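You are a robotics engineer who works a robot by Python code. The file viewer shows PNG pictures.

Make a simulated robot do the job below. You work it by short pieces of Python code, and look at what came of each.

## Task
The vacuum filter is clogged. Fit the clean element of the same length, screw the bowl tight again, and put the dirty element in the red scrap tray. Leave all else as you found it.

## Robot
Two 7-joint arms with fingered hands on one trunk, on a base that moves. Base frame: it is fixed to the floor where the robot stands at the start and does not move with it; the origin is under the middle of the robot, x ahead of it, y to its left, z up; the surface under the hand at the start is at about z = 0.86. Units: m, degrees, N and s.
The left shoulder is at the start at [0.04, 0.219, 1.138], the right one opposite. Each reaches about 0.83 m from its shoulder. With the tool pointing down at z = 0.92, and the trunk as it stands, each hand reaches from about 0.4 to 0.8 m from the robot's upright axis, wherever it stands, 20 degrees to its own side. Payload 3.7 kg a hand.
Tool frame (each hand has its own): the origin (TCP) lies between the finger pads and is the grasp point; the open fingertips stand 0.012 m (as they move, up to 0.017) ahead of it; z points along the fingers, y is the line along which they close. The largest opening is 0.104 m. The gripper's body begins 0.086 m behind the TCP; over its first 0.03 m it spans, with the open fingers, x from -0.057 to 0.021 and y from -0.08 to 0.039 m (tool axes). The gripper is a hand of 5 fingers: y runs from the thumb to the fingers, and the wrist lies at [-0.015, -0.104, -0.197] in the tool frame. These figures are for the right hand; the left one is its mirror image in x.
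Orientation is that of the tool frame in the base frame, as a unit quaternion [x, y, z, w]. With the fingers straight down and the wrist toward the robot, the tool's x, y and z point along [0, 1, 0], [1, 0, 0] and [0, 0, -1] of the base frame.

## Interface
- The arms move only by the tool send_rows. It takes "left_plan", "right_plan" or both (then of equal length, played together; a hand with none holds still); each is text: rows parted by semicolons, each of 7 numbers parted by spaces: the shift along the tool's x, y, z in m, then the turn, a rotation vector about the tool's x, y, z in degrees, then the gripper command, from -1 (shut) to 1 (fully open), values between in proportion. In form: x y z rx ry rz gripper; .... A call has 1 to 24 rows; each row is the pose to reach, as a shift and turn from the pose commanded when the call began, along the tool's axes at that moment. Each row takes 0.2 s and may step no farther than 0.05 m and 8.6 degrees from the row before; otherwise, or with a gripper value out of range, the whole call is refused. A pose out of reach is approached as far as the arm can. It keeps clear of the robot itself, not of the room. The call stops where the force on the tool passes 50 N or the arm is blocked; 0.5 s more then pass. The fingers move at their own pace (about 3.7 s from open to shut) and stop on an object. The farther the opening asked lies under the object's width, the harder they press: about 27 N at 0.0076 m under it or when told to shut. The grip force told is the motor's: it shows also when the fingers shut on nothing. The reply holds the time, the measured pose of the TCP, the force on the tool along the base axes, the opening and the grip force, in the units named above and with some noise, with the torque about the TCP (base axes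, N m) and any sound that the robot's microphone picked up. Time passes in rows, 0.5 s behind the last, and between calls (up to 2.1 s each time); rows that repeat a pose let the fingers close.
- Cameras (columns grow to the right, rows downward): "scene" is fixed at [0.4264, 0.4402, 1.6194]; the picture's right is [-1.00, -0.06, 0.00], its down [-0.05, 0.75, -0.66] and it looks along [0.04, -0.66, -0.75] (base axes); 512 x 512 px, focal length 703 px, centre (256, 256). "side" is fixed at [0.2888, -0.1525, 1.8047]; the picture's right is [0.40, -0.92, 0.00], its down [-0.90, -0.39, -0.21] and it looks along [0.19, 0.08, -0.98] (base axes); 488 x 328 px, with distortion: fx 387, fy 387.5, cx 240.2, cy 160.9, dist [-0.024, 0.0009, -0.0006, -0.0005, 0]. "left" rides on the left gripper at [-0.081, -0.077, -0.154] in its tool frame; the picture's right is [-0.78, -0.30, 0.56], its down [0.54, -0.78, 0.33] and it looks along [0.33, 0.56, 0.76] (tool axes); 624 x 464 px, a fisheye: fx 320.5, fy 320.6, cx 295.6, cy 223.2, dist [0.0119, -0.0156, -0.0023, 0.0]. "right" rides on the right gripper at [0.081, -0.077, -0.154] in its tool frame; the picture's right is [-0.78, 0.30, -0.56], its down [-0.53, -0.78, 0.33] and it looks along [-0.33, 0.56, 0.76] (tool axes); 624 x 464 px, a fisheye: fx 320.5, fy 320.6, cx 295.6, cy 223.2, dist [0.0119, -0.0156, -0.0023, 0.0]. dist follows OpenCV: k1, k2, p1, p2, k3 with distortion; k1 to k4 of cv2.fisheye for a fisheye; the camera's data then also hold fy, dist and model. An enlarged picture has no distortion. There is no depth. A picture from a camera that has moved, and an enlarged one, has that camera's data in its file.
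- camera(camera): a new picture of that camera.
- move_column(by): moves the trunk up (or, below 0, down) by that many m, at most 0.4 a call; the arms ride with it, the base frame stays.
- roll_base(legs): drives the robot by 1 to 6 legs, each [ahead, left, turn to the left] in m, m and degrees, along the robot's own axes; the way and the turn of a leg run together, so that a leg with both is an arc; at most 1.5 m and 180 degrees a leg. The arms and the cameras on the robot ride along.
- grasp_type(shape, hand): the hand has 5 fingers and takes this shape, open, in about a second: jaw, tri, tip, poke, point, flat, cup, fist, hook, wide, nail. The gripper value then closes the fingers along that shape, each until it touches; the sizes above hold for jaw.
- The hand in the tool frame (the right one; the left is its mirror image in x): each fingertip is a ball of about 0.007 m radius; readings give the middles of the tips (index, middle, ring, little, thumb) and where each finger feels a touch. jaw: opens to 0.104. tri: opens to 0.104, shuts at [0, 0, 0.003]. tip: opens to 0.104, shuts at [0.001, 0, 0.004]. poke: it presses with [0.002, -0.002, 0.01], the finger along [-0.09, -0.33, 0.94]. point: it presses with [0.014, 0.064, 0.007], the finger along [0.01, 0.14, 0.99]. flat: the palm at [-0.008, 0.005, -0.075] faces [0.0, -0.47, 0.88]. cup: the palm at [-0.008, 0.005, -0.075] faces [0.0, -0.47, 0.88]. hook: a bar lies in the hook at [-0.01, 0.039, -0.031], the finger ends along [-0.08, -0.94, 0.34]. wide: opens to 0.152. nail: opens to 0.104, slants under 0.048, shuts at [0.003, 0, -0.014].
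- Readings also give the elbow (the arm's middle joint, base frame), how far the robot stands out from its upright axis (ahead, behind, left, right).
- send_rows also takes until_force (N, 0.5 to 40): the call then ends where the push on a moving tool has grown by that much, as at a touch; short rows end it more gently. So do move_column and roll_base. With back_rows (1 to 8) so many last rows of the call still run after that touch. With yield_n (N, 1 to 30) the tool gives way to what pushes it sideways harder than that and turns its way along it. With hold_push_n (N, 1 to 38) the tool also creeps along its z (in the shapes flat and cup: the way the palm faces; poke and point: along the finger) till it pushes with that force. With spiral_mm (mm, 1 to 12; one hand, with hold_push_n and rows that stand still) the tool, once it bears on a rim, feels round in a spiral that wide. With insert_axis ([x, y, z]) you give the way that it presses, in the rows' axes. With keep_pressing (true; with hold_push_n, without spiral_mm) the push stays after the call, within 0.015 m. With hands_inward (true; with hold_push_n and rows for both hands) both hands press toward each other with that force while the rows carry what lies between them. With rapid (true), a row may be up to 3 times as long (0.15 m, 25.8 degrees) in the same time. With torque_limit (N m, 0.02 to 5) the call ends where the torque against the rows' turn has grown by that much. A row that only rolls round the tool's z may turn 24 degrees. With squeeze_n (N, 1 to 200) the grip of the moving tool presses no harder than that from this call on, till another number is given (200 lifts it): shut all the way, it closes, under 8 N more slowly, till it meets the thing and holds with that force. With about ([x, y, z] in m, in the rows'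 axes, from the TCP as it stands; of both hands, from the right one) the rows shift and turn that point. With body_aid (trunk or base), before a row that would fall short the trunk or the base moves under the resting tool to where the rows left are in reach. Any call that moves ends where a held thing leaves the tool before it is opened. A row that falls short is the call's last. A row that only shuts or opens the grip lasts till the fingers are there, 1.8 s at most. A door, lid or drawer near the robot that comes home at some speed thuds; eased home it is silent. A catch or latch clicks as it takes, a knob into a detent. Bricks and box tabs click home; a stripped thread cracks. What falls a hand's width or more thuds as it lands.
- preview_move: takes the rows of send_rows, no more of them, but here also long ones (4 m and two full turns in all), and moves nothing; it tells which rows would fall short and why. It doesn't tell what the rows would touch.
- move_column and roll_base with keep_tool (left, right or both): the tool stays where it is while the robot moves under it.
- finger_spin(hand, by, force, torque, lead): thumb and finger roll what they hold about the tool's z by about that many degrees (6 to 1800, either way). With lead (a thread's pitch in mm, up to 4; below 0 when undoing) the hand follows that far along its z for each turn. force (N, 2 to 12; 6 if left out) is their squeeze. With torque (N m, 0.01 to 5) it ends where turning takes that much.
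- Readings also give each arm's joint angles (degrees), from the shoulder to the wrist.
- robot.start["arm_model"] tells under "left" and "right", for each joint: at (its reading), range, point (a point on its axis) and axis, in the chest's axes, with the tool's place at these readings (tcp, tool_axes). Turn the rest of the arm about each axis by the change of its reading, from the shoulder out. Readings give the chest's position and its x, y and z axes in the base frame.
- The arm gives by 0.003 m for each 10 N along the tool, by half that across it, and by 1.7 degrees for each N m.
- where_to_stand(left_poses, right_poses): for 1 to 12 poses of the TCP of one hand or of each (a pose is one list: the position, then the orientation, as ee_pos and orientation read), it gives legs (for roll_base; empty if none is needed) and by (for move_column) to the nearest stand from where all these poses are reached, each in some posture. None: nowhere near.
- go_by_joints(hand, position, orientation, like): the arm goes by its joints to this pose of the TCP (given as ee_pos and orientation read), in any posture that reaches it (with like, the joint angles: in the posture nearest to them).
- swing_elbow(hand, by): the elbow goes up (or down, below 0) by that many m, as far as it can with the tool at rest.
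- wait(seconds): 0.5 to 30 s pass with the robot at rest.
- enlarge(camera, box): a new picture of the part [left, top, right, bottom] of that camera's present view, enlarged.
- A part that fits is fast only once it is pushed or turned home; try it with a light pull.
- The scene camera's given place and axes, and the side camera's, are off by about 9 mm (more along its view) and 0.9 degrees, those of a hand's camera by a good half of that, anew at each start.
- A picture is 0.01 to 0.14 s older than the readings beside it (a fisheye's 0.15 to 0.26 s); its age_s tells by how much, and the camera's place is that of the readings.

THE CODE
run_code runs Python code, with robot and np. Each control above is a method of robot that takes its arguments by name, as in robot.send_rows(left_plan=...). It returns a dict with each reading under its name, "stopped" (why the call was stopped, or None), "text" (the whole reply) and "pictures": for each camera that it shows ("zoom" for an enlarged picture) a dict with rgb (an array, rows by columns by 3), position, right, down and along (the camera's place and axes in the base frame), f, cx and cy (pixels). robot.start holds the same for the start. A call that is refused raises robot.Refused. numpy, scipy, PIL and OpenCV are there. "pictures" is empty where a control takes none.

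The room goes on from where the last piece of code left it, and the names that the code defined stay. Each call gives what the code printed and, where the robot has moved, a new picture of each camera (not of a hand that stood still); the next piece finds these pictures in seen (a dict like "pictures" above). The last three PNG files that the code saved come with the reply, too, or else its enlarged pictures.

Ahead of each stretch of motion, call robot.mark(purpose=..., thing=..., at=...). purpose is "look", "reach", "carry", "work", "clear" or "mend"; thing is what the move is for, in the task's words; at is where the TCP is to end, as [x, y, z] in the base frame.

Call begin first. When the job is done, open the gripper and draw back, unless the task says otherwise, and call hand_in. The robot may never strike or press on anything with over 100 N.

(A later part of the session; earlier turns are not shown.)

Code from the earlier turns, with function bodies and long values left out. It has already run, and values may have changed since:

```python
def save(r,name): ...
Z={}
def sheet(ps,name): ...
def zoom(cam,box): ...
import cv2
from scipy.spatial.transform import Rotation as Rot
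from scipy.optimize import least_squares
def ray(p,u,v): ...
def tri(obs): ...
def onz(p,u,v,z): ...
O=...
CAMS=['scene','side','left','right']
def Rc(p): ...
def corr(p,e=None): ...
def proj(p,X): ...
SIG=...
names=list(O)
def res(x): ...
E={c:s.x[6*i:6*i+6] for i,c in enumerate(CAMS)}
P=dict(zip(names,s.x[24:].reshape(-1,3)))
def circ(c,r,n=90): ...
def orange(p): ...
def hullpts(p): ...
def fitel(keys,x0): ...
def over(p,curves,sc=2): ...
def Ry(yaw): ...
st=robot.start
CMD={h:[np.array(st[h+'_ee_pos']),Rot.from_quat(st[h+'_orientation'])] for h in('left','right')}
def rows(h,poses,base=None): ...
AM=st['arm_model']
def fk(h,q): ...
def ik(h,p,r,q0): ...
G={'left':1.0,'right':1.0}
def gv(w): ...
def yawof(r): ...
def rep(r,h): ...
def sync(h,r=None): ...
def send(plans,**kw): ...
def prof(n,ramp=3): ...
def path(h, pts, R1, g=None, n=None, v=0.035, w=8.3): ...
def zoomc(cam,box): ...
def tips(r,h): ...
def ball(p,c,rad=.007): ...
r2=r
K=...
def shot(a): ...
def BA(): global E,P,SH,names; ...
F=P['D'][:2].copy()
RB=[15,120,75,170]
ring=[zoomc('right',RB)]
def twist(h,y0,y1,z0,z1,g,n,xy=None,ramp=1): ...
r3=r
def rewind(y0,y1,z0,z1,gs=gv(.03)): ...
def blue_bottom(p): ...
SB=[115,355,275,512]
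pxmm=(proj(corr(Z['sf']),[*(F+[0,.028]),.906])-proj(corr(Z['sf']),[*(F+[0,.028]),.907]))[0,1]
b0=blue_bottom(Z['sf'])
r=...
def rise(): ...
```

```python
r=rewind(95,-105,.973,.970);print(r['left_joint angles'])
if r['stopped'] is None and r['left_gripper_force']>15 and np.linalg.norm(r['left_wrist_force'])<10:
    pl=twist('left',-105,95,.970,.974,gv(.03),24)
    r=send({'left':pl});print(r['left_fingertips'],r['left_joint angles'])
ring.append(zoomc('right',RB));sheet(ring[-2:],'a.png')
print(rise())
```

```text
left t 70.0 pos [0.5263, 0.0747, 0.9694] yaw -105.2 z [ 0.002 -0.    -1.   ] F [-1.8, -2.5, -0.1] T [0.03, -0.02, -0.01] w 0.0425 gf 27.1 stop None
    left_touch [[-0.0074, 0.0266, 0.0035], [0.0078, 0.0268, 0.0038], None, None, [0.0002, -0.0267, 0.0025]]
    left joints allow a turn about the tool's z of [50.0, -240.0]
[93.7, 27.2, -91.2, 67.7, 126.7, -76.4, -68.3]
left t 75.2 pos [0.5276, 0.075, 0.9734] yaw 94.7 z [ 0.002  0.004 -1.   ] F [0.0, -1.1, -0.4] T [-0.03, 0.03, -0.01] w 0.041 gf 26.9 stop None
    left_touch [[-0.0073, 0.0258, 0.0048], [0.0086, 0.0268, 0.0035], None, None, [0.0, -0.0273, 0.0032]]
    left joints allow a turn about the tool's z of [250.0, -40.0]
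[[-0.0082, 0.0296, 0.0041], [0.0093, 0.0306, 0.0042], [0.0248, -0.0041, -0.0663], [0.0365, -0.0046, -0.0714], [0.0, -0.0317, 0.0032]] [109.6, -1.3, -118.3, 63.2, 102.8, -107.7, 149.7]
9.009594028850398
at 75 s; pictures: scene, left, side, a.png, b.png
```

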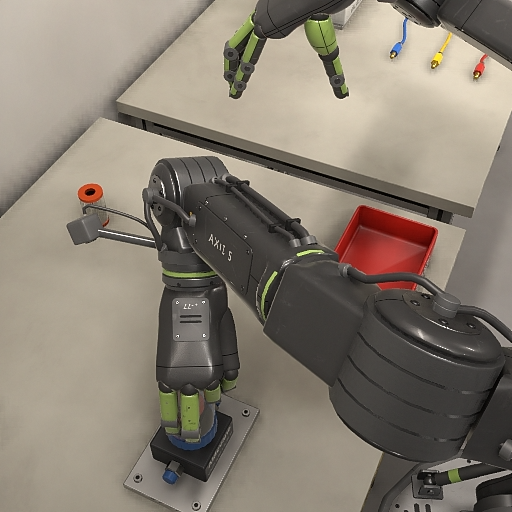

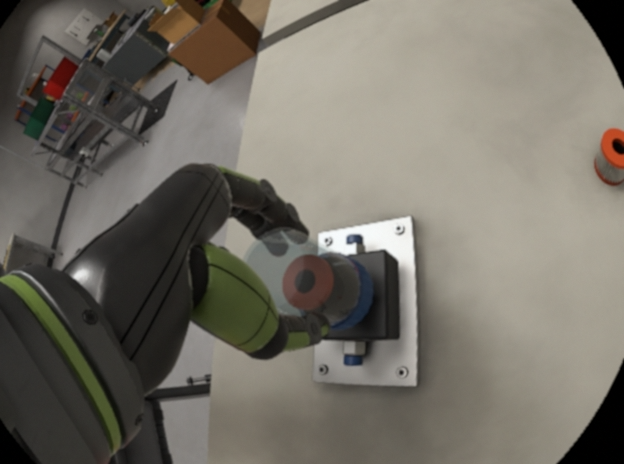

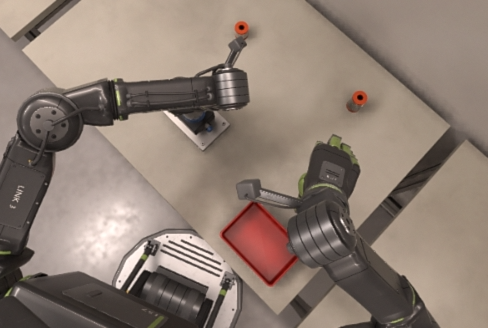

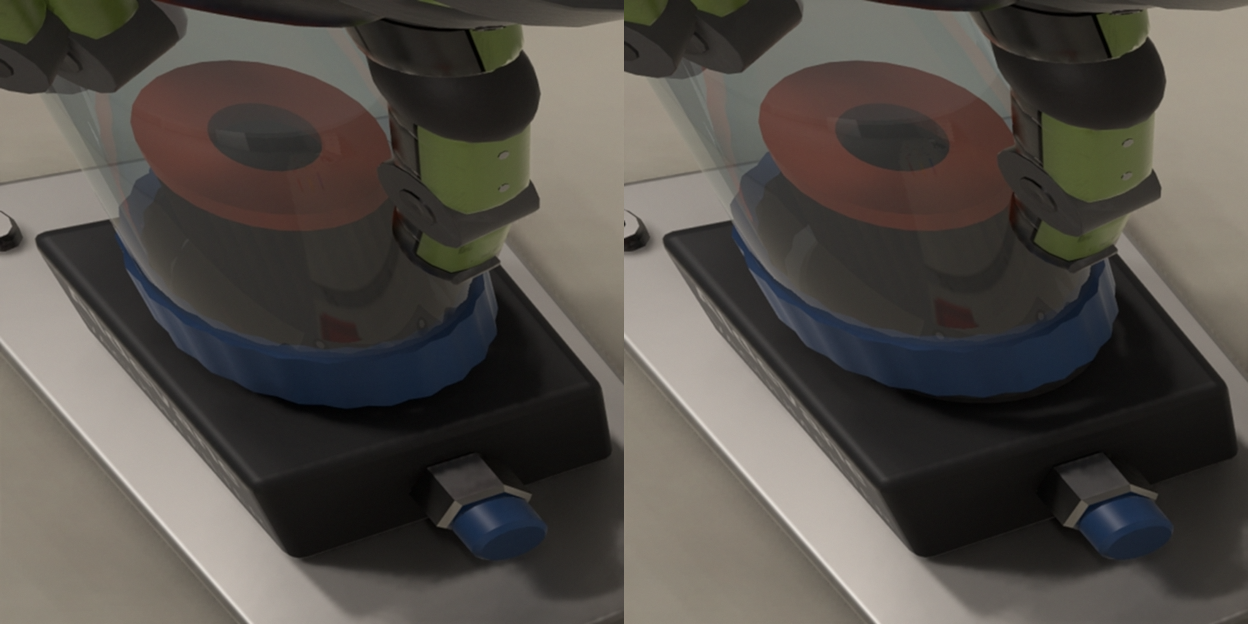

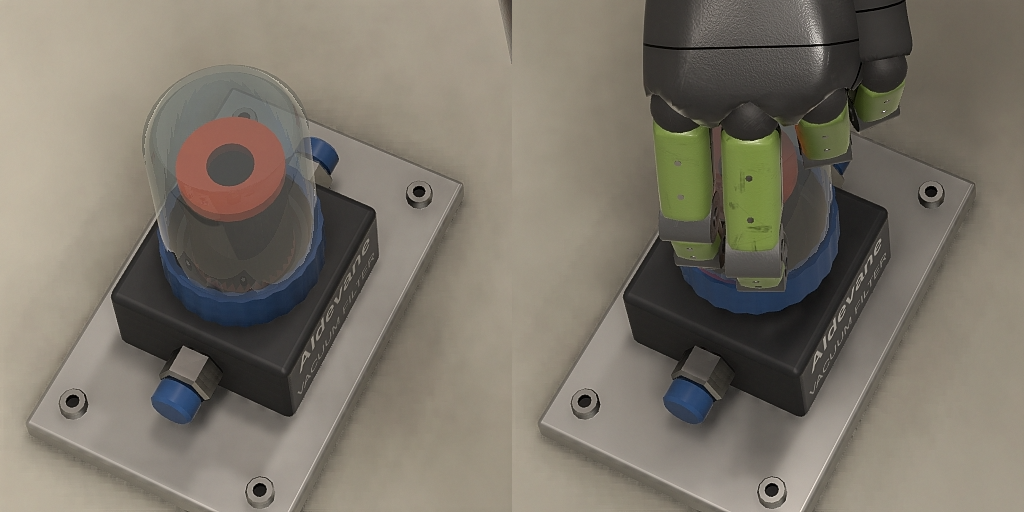

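```python
rfree=r
def route(h,wps,g=None,acc=.012,w=8.0,start=None,vend=.004):
    # wps: (position, orientation, top step per row, corner radius); straight legs with rounded corners
    p0,r0=start or CMD[h];Pp=[np.array(p0,float)]+[np.array(x[0],float) for x in wps];Rr=[r0]+[x[1] for x in wps]
    Ls=np.array([max(np.linalg.norm(b-a),1e-4) for a,b in zip(Pp,Pp[1:])]);S=np.r_[0,np.cumsum(Ls)]
    from scipy.spatial.transform import Slerp
    s=np.linspace(0,S[-1],1500);lin=lambda s:np.stack([np.interp(s,S,np.array(Pp)[:,j]) for j in range(3)],-1);X=lin(s)
    for i in range(1,len(Pp)-1):
        c=min(wps[i-1][3],Ls[i-1]*.9,Ls[i]*.9)
        if c>0:
            m=abs(s-S[i])<c;t=((s[m]-S[i]+c)/(2*c))[:,None];X[m]=(1-t)**2*lin(S[i]-c)+2*t*(1-t)*Pp[i]+t*t*lin(S[i]+c)
    sl=Slerp(S,Rot.concatenate(Rr));Q=sl(s);ds=np.linalg.norm(np.diff(X,axis=0),axis=1)+1e-9;da=np.degrees((Q[:-1].inv()*Q[1:]).magnitude())
    v=np.array([wps[min(np.searchsorted(S,x,'right')-1,len(wps)-1)][2] for x in s[:-1]]);v=np.minimum(v,w*ds/(da+1e-9))
    v[0]=min(v[0],.004);v[-1]=min(v[-1],vend)
    for i in range(1,len(v)): v[i]=min(v[i],np.sqrt(v[i-1]**2+2*acc*ds[i]))
    for i in range(len(v)-2,-1,-1): v[i]=min(v[i],np.sqrt(v[i+1]**2+2*acc*ds[i]))
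    t=np.r_[0,np.cumsum(ds/v)];n=int(np.ceil(t[-1]));ss=np.minimum(np.interp(np.linspace(0,t[-1],n+1)[1:],t,s),S[-1]);g=G[h] if g is None else g
    return [(np.array([np.interp(x,s,X[:,j]) for j in range(3)]),sl(x),g) for x in ss]
def show(pl):
    for p,r_,g in pl: print(p,round(yawof(r_),1))
PARK=np.array([.56,.33,1.05])
plL=route('left',[(np.r_[F,1.06],Ry(65),.018,.025),(PARK,Ry(-15),.04,0)]);show(plL)
print(robot.preview_move(left_plan=rows('left',plL))['text'])
TR=np.mean([P[k] for k in('t1','t2','t3','t4')],0);print(TR)
q=np.array(AM['right']['at'])
for p,y in [(np.r_[F,1.03],20),(np.r_[F,.955],20),([.52,-.2,.91],0),([*P['B'][:2],.91],0),([*P['B'][:2],.91],-10),([.32,-.19,.98],0),([.32,-.19,.915],0),([.32,-.19,.915],30),([.32,-.19,.915],60),([.32,-.19,.915],-30)]:
    q,e=ik('right',np.array(p),Ry(y),q);print(p,y,q.round(0),round(e,1))
for y in (0,30,60): print(y,robot.preview_move(right_plan=rows('right',[([.32,-.19,.99],Ry(y),0),([.32,-.19,.915],Ry(y),0)]))['text'])
```

```text
[0.5291 0.073  0.9835] 91.7
[0.5291 0.073  1.001 ] 85.6
[0.5291 0.073  1.0188] 79.4
[0.5291 0.073  1.0367] 73.1
[0.5297 0.0783 1.0526] 65.6
[0.5319 0.0962 1.0591] 57.8
[0.5349 0.1216 1.0581] 49.9
[0.538  0.147  1.0571] 41.9
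[0.5411 0.1725 1.0561] 34.0
[0.5441 0.1979 1.0551] 26.1
[0.5472 0.2233 1.0542] 18.2
[0.5502 0.2488 1.0532] 10.3
[0.5533 0.2742 1.0522] 2.4
[0.5563 0.2996 1.0512] -5.5
[0.5589 0.3206 1.0504] -12.1
[0.56 0.33 1.05] -15.0
every row is in reach
left fingertips at the last pose, as now bent (base frame): [[0.586, 0.314, 1.047], [0.592, 0.331, 1.047], [0.562, 0.356, 1.116], [0.564, 0.368, 1.122], [0.528, 0.339, 1.047]]
[ 0.3071 -0.1949  0.905 ]
[0.5291 0.073  1.03  ] 20 [  99.   10.  -85.   86. -113.   76. -121.] 0.0
[0.5291 0.073  0.955 ] 20 [  97.   10.  -97.   89. -116.   66. -114.] 0.0
[0.52, -0.2, 0.91] 0 [  93.   52. -100.  111. -126.   66. -110.] 0.0
[np.float64(0.716376343317325), np.float64(-0.28411639306533465), 0.91] 0 [  90.   29.  -98.   45.  -96.   49. -159.] 0.0
[np.float64(0.716376343317325), np.float64(-0.28411639306533465), 0.91] -10 [  91.   28. -101.   47. -103.   51. -143.] 0.0
[0.32, -0.19, 0.98] 0 [ 117.   61. -105.  144. -104.   82.  -96.] 28.9
[0.32, -0.19, 0.915] 0 [ 107.   60. -112.  144. -121.   77.  -91.] 32.6
[0.32, -0.19, 0.915] 30 [  95.   77. -102.  144. -116.   57. -136.] 16.0
[0.32, -0.19, 0.915] 60 [ 135.   71. -147.  141.  -98.   36. -172.] 7.9
[0.32, -0.19, 0.915] -30 [ 117.   37. -124.  144. -112.   90.  -44.] 19.9
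0 right hand would fall short: row 1, 2 (row 1: joint 4 at its end (1 is at the shoulder); short by 0.058 m and 0.0 degrees; the last pose is in reach with the trunk moved by -0.2 m; with body_aid the robot looks for a place from which the rows are in reach)
right fingertips at the last pose, as now bent (base frame): [[0.376, -0.183, 0.913], [0.377, -0.2, 0.912], [0.377, -0.217, 0.916], [0.375, -0.232, 0.935], [0.259, -0.189, 0.913]]
30 right hand would fall short: row 1, 2 (row 1: joint 4 at its end (1 is at the shoulder); short by 0.037 m and 5.0 degrees; the last pose is in reach with the trunk moved by -0.15 m; with body_aid the robot looks for a place from which the rows are in reach)
right fingertips at the last pose, as now bent (base frame): [[0.365, -0.155, 0.913], [0.375, -0.169, 0.912], [0.383, -0.184, 0.916], [0.389, -0.198, 0.935], [0.267, -0.219, 0.914]]
60 right hand would fall short: row 1, 2 (row 1: joint 7 at its end (1 is at the shoulder); short by 0.017 m and 5.0 degrees; another posture of the arm reaches the last pose; with body_aid the robot looks for a place from which the rows are in reach)
right fingertips at the last pose, as now bent (base frame): [[0.342, -0.136, 0.912], [0.357, -0.144, 0.912], [0.372, -0.152, 0.916], [0.384, -0.161, 0.935], [0.289, -0.24, 0.914]]
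at 75 s; pictures: scene, side
```

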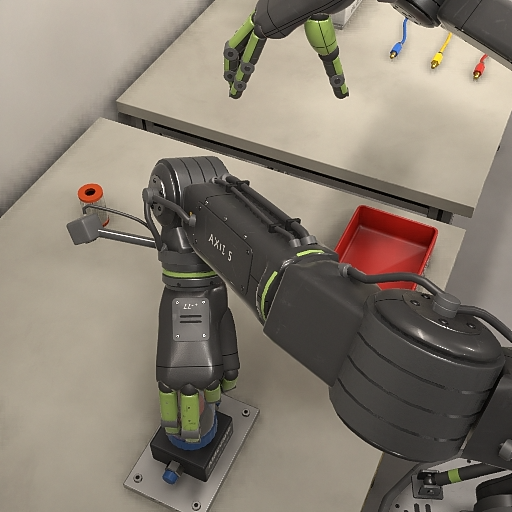

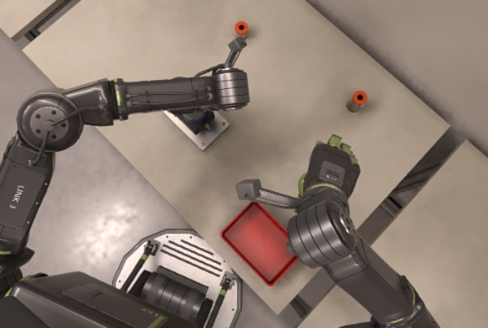

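```python
def mark(pu,th,at): robot.mark(purpose=pu,thing=th,at=[float(x) for x in at])
mark('carry','filter bowl (off, held aside)',PARK)
r=send({'left':plL})
if r['stopped'] is None and r['left_gripper_force']>15:
    Z['s5']=zoomc('scene',SB);Z['r5']=zoomc('right',[0,95,90,185])
    mark('reach','dirty element',np.r_[F,.957])
    r=robot.grasp_type(shape='tri',hand='right');rep(r,'right')
    CMD['right']=[np.array([.4362,-.2226,1.1547]),Ry(0)]
    pl=route('right',[(np.r_[F,1.0],Ry(10),.035,0)],gv(.062));print(len(pl))
    pv=robot.preview_move(right_plan=rows('right',pl))['text'];print(pv)
    if pv.startswith('every'):
        r=send({'right':pl});r6=r;print(r['right_joint angles'],r['right_fingertips'])
    cs=[(circ([*F,.9656],.018),'yellow'),(circ([*F,.9056],.018),'lime'),(circ([*F,.9296],.018),'magenta')]
    over(Z['s5'],cs).save('a.png');over(Z['r5'],cs).save('b.png')
```

```text
left t 79.5 pos [0.5592, 0.3309, 1.0502] yaw -15.1 z [ 0.005  0.004 -1.   ] F [-0.4, -0.4, -0.1] T [0.02, -0.01, 0.01] w 0.0409 gf 27.4 stop None
    left_touch [[-0.0068, 0.0259, 0.0041], [0.0092, 0.0258, 0.0049], None, None, [-0.0016, -0.0268, 0.0033]]
    left joints allow a turn about the tool's z of [90.0, -150.0]
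right t 80.4 pos [0.4367, -0.221, 1.1545] yaw -0.0 z [-0.001 -0.001 -1.   ] F [0.7, 0.8, 0.0] T [-0.01, 0.02, -0.03] w 0.1022 gf 0.0 stop None
13
every row is in reach
right fingertips at the last pose, as now bent (base frame): [[0.583, 0.093, 0.998], [0.587, 0.075, 0.997], [0.525, 0.048, 1.055], [0.525, 0.037, 1.058], [0.469, 0.064, 0.999]]
right t 84.0 pos [0.5269, 0.0745, 1.0023] yaw 9.7 z [-0.003 -0.003 -1.   ] F [0.0, 0.3, -0.2] T [-0.01, 0.01, -0.02] w 0.0617 gf 0.1 stop None
    right joints allow a turn about the tool's z of [80.0, -40.0]
[90.7, 7.4, -79.5, 87.7, -124.3, 87.3, -111.7] [[0.0101, 0.0376, 0.0037], [-0.0088, 0.0376, 0.004], [-0.0256, -0.0069, -0.0544], [-0.0358, -0.0083, -0.062], [0.0001, -0.0386, 0.0032]]
at 84 s; pictures: scene, right, left, side, a.png, b.png
```

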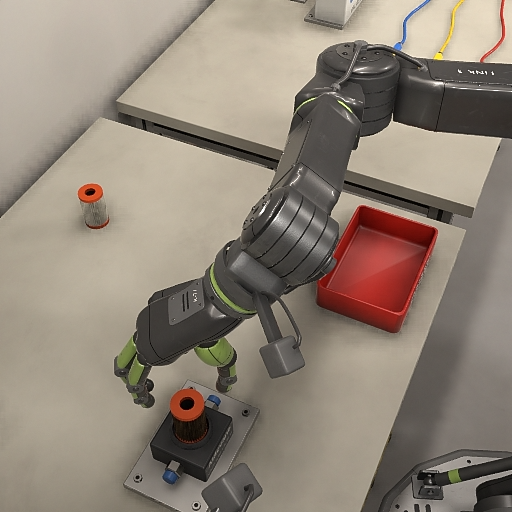

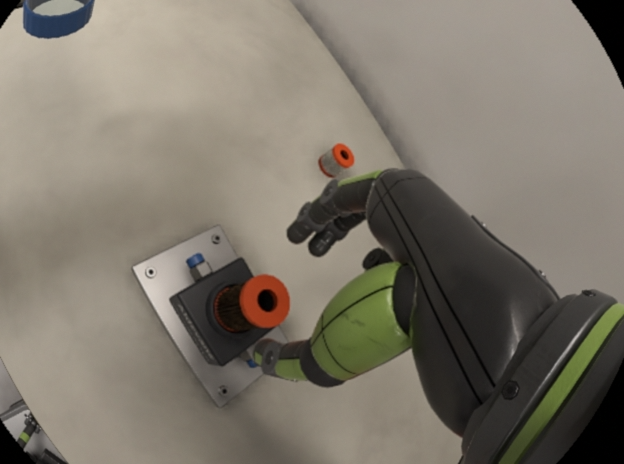

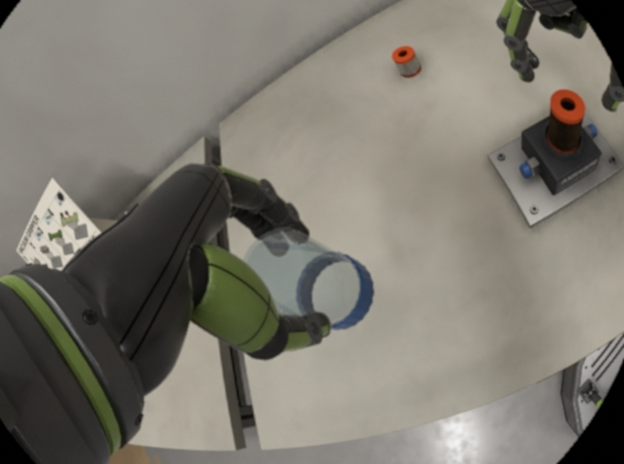

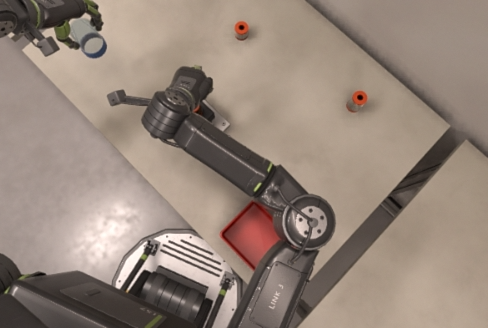

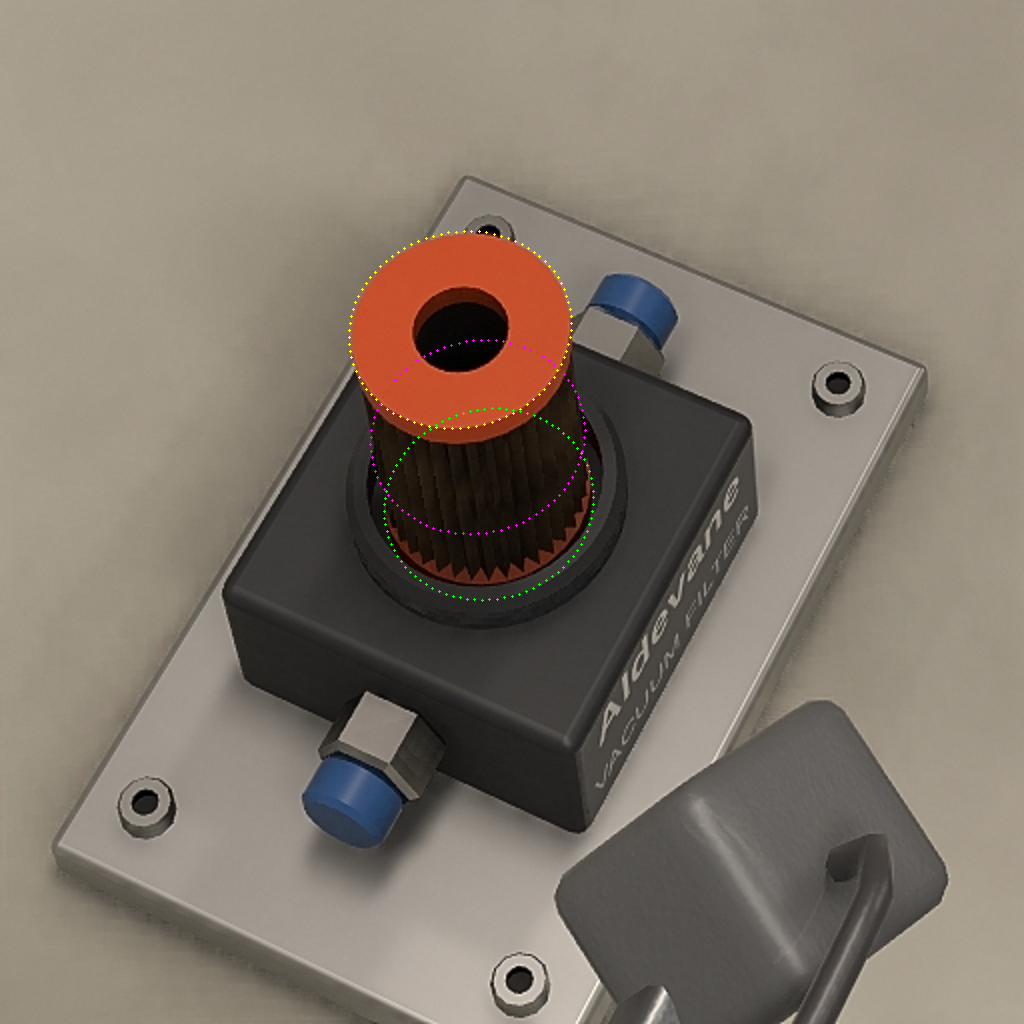

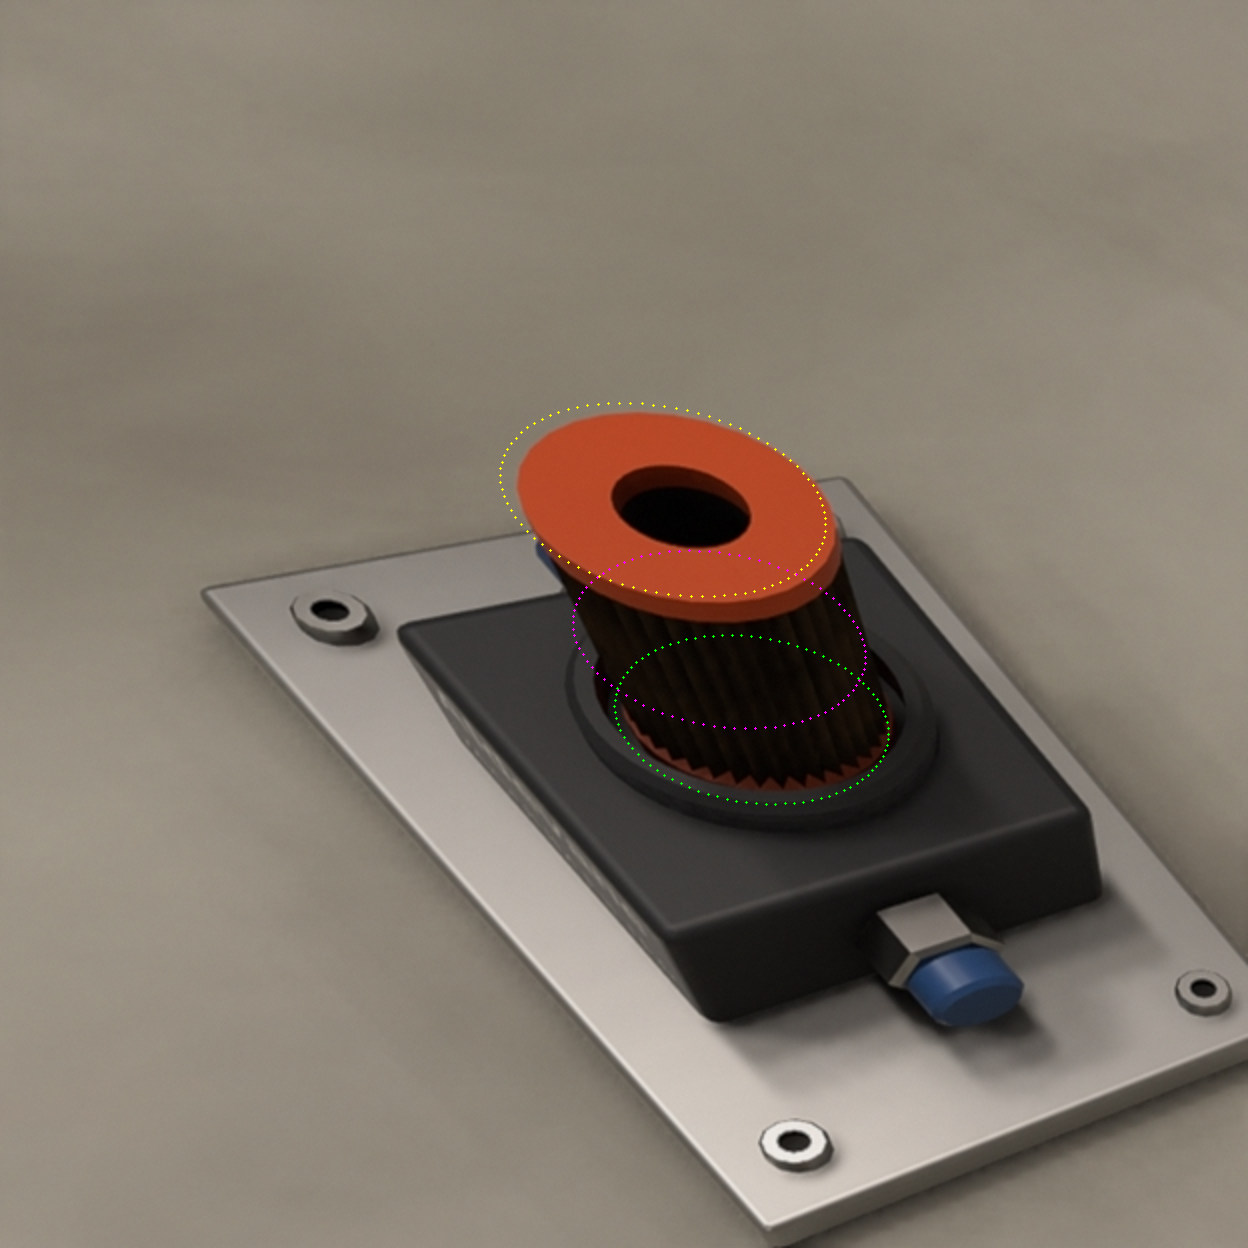

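```python
Z['r6']=zoomc('right',[125,200,345,420]);Z['s6']=zoomc('scene',[120,330,260,470]);Z['r6A']=zoomc('right',[305,128,369,192])
T6=tips(r6,'right')
for k,n in zip(['r6','s6','r6A'],'abc'):
    p=Z[k];over(p,[(ball(p,T6[i]),'yellow') for i in(0,1,4)]+[(circ([*F,.9656],.018),'cyan'),(circ(P['A'],.018),'cyan')]).save(n+'.png')
for k in('s1','s2','s3','s4','D','c1','c3','c4'): print(k,proj(corr(Z['r6']),P[k])*2)
print(proj(corr(Z['r6']),T6)*2,proj(corr(Z['s6']),T6)*2)
```

```text
s1 [[655.3483 951.5267]]
s2 [[940.3754 690.4314]]
s3 [[315.2015 351.7558]]
s4 [[649.8524 185.8812]]
D [[885.0016 467.7885]]
c1 [[ 621.7911 1058.0555]]
c3 [[208.1164 332.1728]]
c4 [[657.4127 122.1708]]
[[1022.3191  161.9279]
 [1122.0897  232.2352]
 [1503.3515  526.6371]
 [1636.6786  578.4483]
 [ 894.5341  747.8498]] [[209.9125 520.1666]
 [208.6119 400.0085]
 [489.7534  24.8413]
 [491.8011 -72.6038]
 [765.0785 396.0266]]
at 84 s; pictures: a.png, b.png, c.png
```

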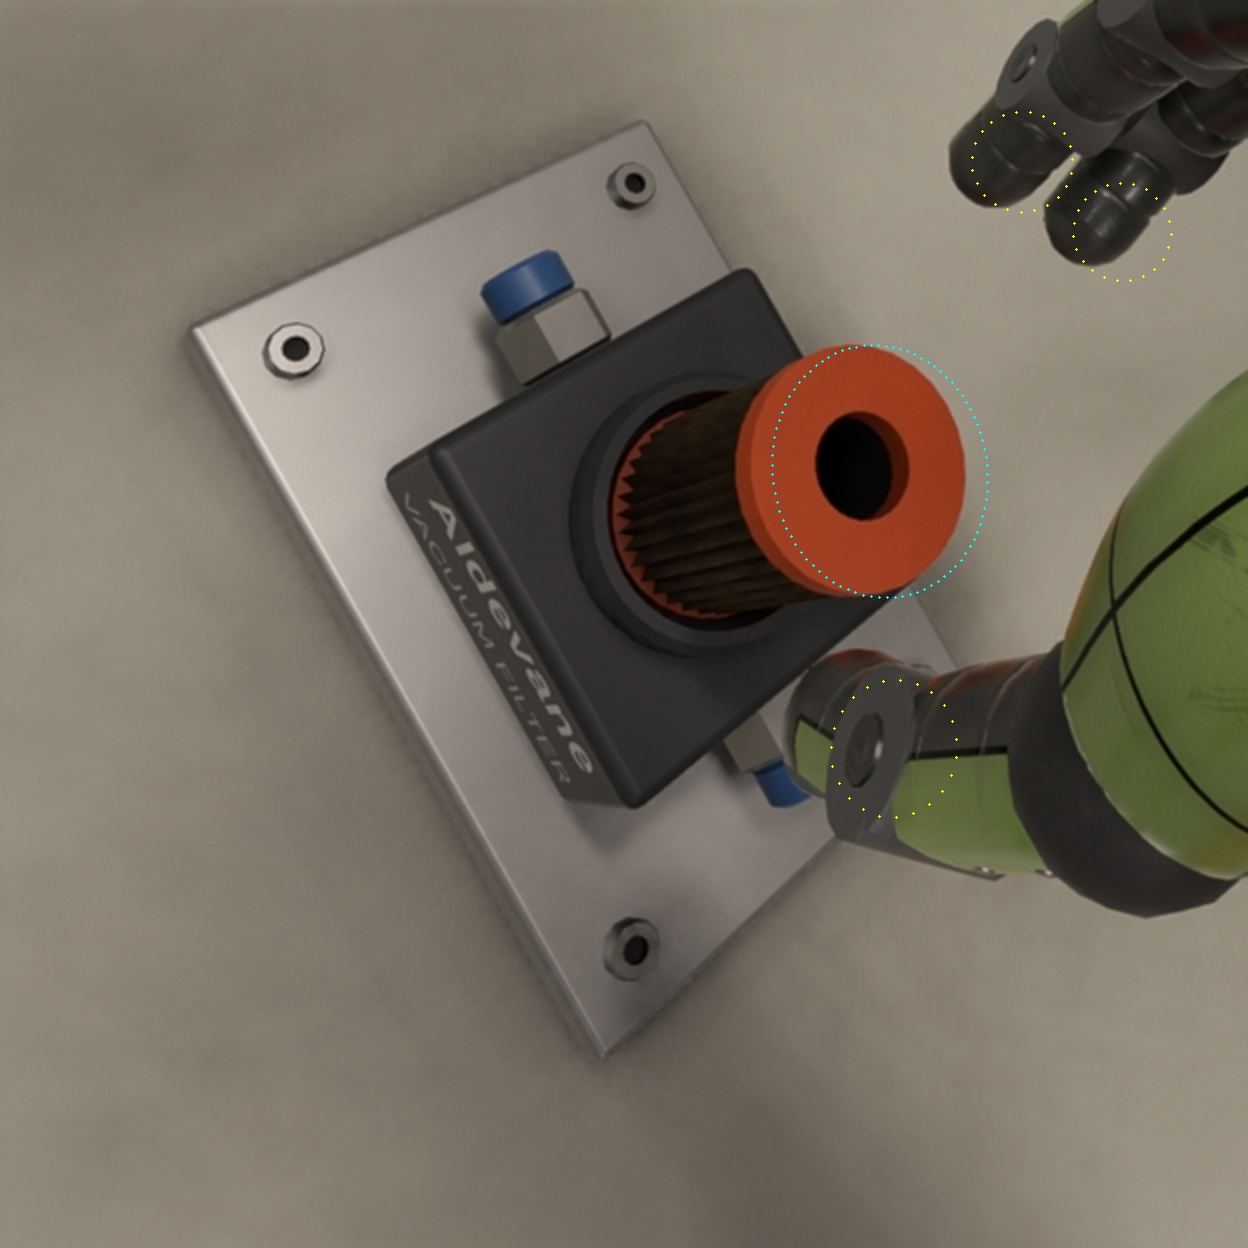

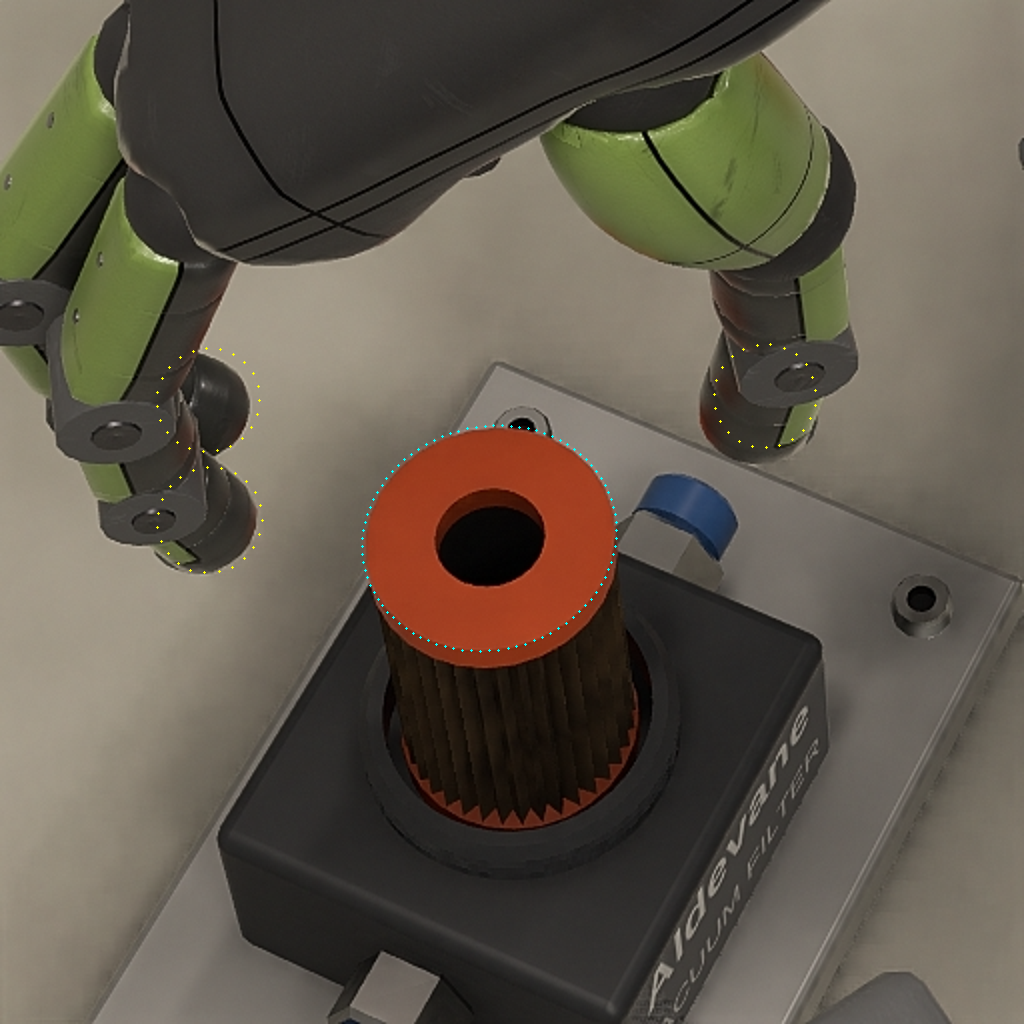

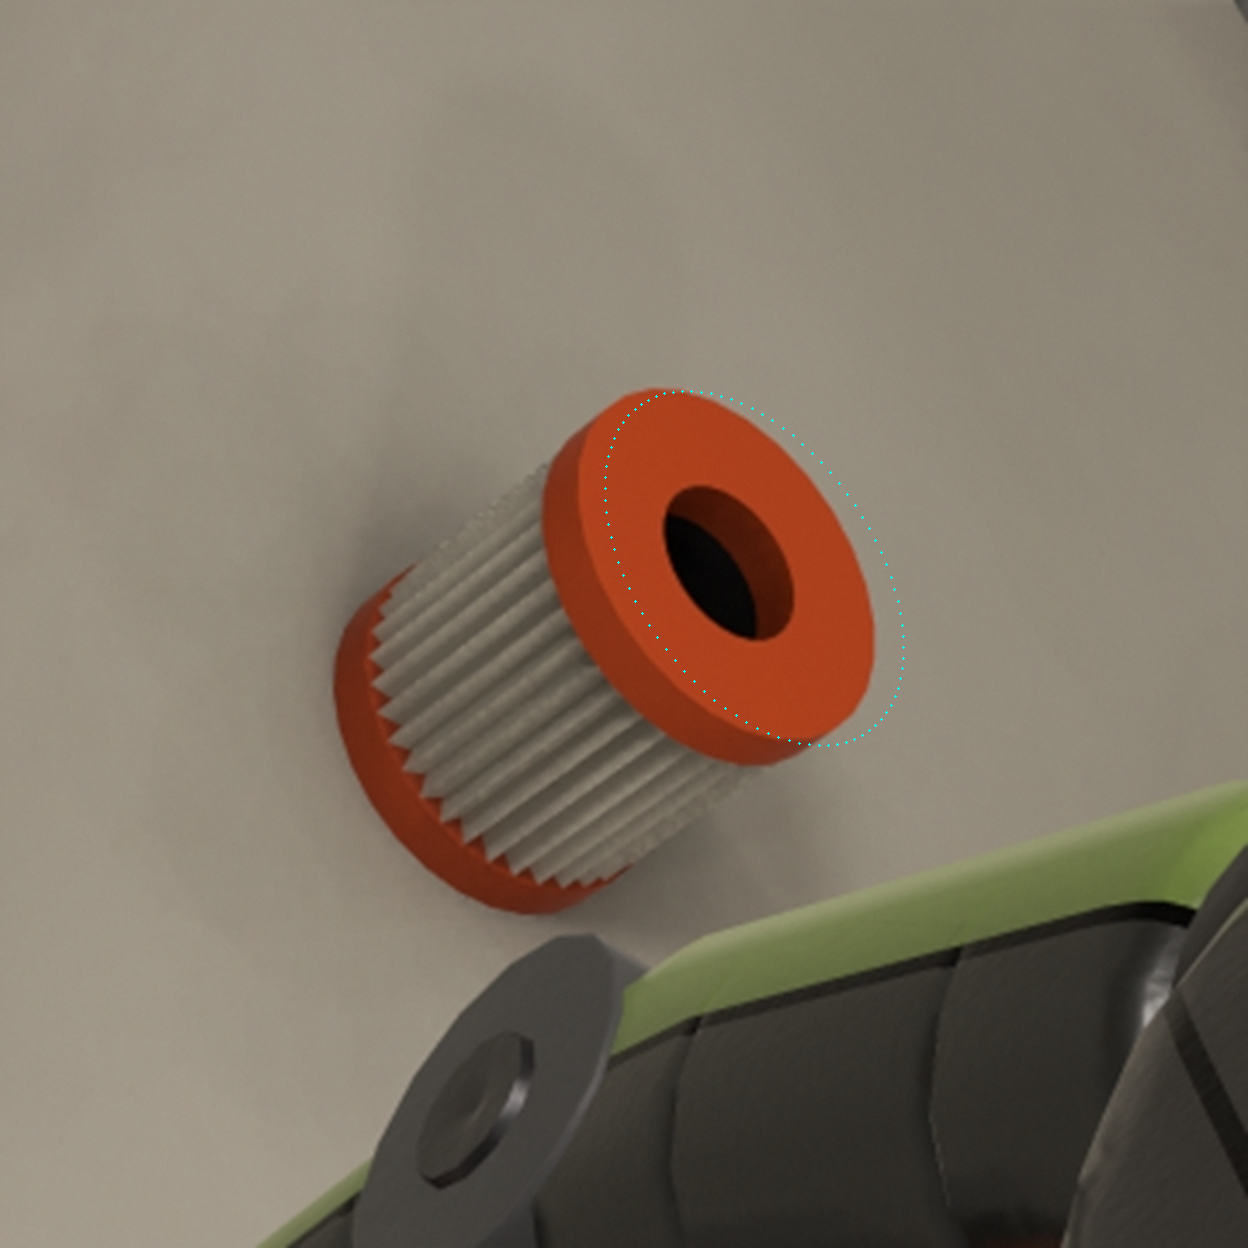

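```python
def mount(p,r,h):
    R=Rot.from_quat(r[h+'_orientation']);return R.inv().apply(p['position']-np.array(r[h+'_ee_pos'])),R.inv().apply(p['along'])
print(mount(Z['r6'],r6,'right'),mount(Z['rf'],st,'right'),mount(Z['l2'],r2,'left'),mount(Z['l3'],r3,'left'),mount(Z['lf'],st,'left'),sep='\n')
print(Z['r6']['position'],Z['r6A']['position'],seen['right']['position'],r6['pictures'].keys())
for k,(u,v) in {'s1':(636,950),'s3':(296,348),'s4':(635,183),'D':(863,465.5),'c1':(602,1055),'c3':(189,328),'c4':(643,120)}.items(): O[k].append(('r6',u/2,v/2))
for k,(u,v) in {'s1':(347,843),'s2':(748,1024),'s3':(522,182),'s4':(910,229),'D':(324,437),'c1':(292,888),'c2':(822,1143),'c3':(496,127),'c4':(1006,176)}.items(): O[k].append(('l3',u/2,v/2))
O['A'].append(('r6A',729/2,563/2))
K+=[('r6',998/2,157/2,T6[0]),('r6',1093/2,217/2,T6[1]),('r6',851/2,722/2,T6[4]),('s6',202/2,520/2,T6[0]),('s6',197/2,405/2,T6[1]),('s6',757/2,408/2,T6[4])]
def BA():
    global E,P,names,SH
    names=list(O);X0=np.array([tri([(corr(Z[a]),u,v) for a,u,v in O[k]])[0] for k in names])
    shots=sorted({shot(a) for a in [a for k in names for a,_,_ in O[k]] if Z[a]['cam'] in('left','right')});ns=len(shots)
    def res(x):
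        e={c:x[6*i:6*i+6] for i,c in enumerate(CAMS)};sh=x[24:24+6*ns].reshape(-1,6);Pn=x[24+6*ns:].reshape(-1,3);r=[];cache={}
        def cam(a):
            if a not in cache: cache[a]=corr(Z[a],e[Z[a]['cam']]+(sh[shots.index(shot(a))] if shot(a) in shots else 0))
            return cache[a]
        for c in CAMS: r+=list(e[c]/SIG[c])
        r+=list((sh/[.0006,.0006,.0006,.002,.002,.002]).ravel())
        for k,X in zip(names,Pn):
            for a,u,v in O[k]:
                o,d=ray(cam(a),u,v);w=X-o;r+=list((w-d*(w@d))/(0.002 if k in('t1','t2','t3','t4') else 0.0005 if k[0]=='c' else 0.0002))
        for a,u,v,X in K:
            o,d=ray(corr(Z[a],e[Z[a]['cam']]),u,v);w=X-o;r+=list((w-d*(w@d))/0.001)
        z=lambda *ks:Pn[[names.index(k) for k in ks],2]
        for g,sg in((z('s1','s2','s3','s4'),.0001),(z('c1','c2','c3','c4'),.0002),(z('t1','t2','t3','t4'),.0005),(z('A','B','tc')-[.036,.06,0],.0005)): r+=list((g-g.mean())/sg)
        return np.array(r)
    s=least_squares(res,np.r_[np.concatenate([E[c] for c in CAMS]),np.zeros(6*ns),X0.ravel()],x_scale=0.005,max_nfev=8)
    E={c:s.x[6*i:6*i+6] for i,c in enumerate(CAMS)};P=dict(zip(names,s.x[24+6*ns:].reshape(-1,3)));SH=dict(zip(shots,s.x[24:24+6*ns].reshape(-1,6)))
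    sd=np.sqrt(np.diag(np.linalg.inv(s.jac.T@s.jac)))[24+6*ns:].reshape(-1,3)
    print(s.cost,len(s.fun),E);print(np.array(list(SH.values())))
    for k,d in zip(names,sd): print(k,P[k],d,tri([(corr(Z[a]),u,v) for a,u,v in O[k]])[1])
BA()
```

```text
(array([ 0.0806, -0.0779, -0.1527]), array([-0.3314,  0.5552,  0.7629]))
(array([ 0.0808, -0.0791, -0.1533]), array([-0.3328,  0.5552,  0.7622]))
(array([-0.081 , -0.0776, -0.1567]), array([0.3351, 0.5552, 0.7613]))
(array([-0.0818, -0.0759, -0.1553]), array([0.3357, 0.5557, 0.7606]))
(array([-0.0821, -0.0756, -0.1539]), array([0.3365, 0.5555, 0.7605]))
[0.437  0.1414 1.155 ] [0.437  0.1414 1.155 ] [0.437  0.1414 1.155 ] dict_keys([])
83.46595535020015 339 {'scene': array([-0.0026, -0.0023,  0.0024, -0.0006, -0.0062,  0.005 ]), 'side': array([ 0.0036,  0.0012, -0.0061, -0.0045, -0.0055,  0.0053]), 'left': array([ 0.0004,  0.0028, -0.0081,  0.0076, -0.0015,  0.0067]), 'right': array([ 0.0024, -0.0041,  0.0066,  0.0082, -0.006 , -0.0076])}
[[-0.0004 -0.0004  0.0001  0.0019 -0.0019  0.0002]
 [-0.0003 -0.0005  0.0002  0.001  -0.0005 -0.001 ]
 [-0.0005 -0.0004 -0.0002 -0.0021 -0.0029 -0.0062]
 [ 0.0007 -0.0007  0.0004 -0.0009 -0.0011 -0.0027]
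 [-0.0007  0.0011 -0.0004  0.0044  0.0027  0.0102]]
s1 [0.4716 0.0293 0.8745] [0.0004 0.0004 0.0009] [0.0003, 0.0013, 0.0007, 0.0009, 0.0004, 0.0008, 0.0006]
s2 [0.5401 0.0019 0.8745] [0.0004 0.0004 0.0009] [0.0011, 0.0012, 0.0008, 0.0007, 0.0014]
s3 [0.5172 0.1439 0.8745] [0.0004 0.0004 0.0009] [0.0003, 0.0005, 0.001, 0.0004, 0.0012, 0.0004, 0.0009]
s4 [0.5854 0.1168 0.8745] [0.0004 0.0004 0.0009] [0.0005, 0.001, 0.0004, 0.001, 0.0008, 0.0013]
D [0.5287 0.0732 0.9661] [0.0003 0.0004 0.0008] [0.0002, 0.0008, 0.0009, 0.0006, 0.001, 0.0008, 0.0012]
A [0.7921 0.0601 0.8959] [0.0009 0.0007 0.001 ] [0.0018, 0.0007, 0.0014, 0.0012, 0.0001]
B [ 0.7181 -0.2854  0.9201] [0.0011 0.001  0.001 ] [0.0025, 0.0011, 0.001, 0.0015]
c1 [0.4561 0.0225 0.8687] [0.0004 0.0005 0.001 ] [0.0002, 0.0013, 0.001, 0.001, 0.0003, 0.0006, 0.0004]
c2 [ 0.5463 -0.0133  0.8687] [0.0005 0.0005 0.001 ] [0.0014, 0.0007, 0.0011, 0.0004]
c3 [0.5103 0.1597 0.8688] [0.0004 0.0005 0.001 ] [0.0001, 0.0014, 0.0005, 0.0014, 0.0004, 0.0011]
c4 [0.6012 0.1239 0.8689] [0.0005 0.0005 0.001 ] [0.0006, 0.0016, 0.0002, 0.0011, 0.0009, 0.0013]
tc [ 0.1687 -0.2963  0.8602] [0.0013 0.0012 0.0011] [0.0006, 0.0006]
t1 [ 0.284  -0.1028  0.9052] [0.0013 0.0014 0.0017] [0.0019, 0.0021, 0.0012, 0.0015]
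t2 [ 0.2246 -0.2502  0.9053] [0.0016 0.0017 0.0017] [0.0004, 0.0005, 0.0003]
t3 [ 0.3279 -0.2915  0.9053] [0.0015 0.0022 0.0017] [0.0009, 0.001, 0.0012]
t4 [ 0.3879 -0.1445  0.9053] [0.0013 0.0015 0.0017] [0.0006, 0.0012, 0.0011]
at 84 s; pictures: none, as the robot has not moved
```

```python
FR=np.array([.5289,.0731])
CMD['right']=[np.array([.5274,.0741,1.0013]),Ry(10)]
pl=route('right',[(np.r_[FR,.954],Ry(10),.02,0)],gv(.056));pl+=[(pl[-1][0],pl[-1][1],gv(.015))]
r=send({'right':pl},squeeze_n=16);r7=r;print(r['right_fingertips'])
Z['r7']=zoomc('right',[200,180,400,380]);over(Z['r7'],[(circ([*FR,.966],.018),'cyan'),(circ([*FR,.906],.018),'cyan')]).save('a.png')
```

```text
right t 86.5 pos [0.5293, 0.0727, 0.9529] yaw 9.7 z [-0.004 -0.005 -1.   ] F [-0.2, -0.3, 0.6] T [-0.01, 0.02, 0.02] w 0.0289 gf 16.1 stop None
    right_touch [[0.0081, 0.0173, 0.0036], [-0.006, 0.0158, 0.0036], None, None, [0.0002, -0.0166, 0.0031]]
    right joints allow a turn about the tool's z of [80.0, -50.0]
[[0.0094, 0.0215, 0.0036], [-0.0093, 0.0197, 0.0032], [-0.0251, -0.0071, -0.0608], [-0.0358, -0.0078, -0.0665], [-0.0007, -0.0218, 0.0029]]
at 86 s; pictures: scene, right, side, a.png
```

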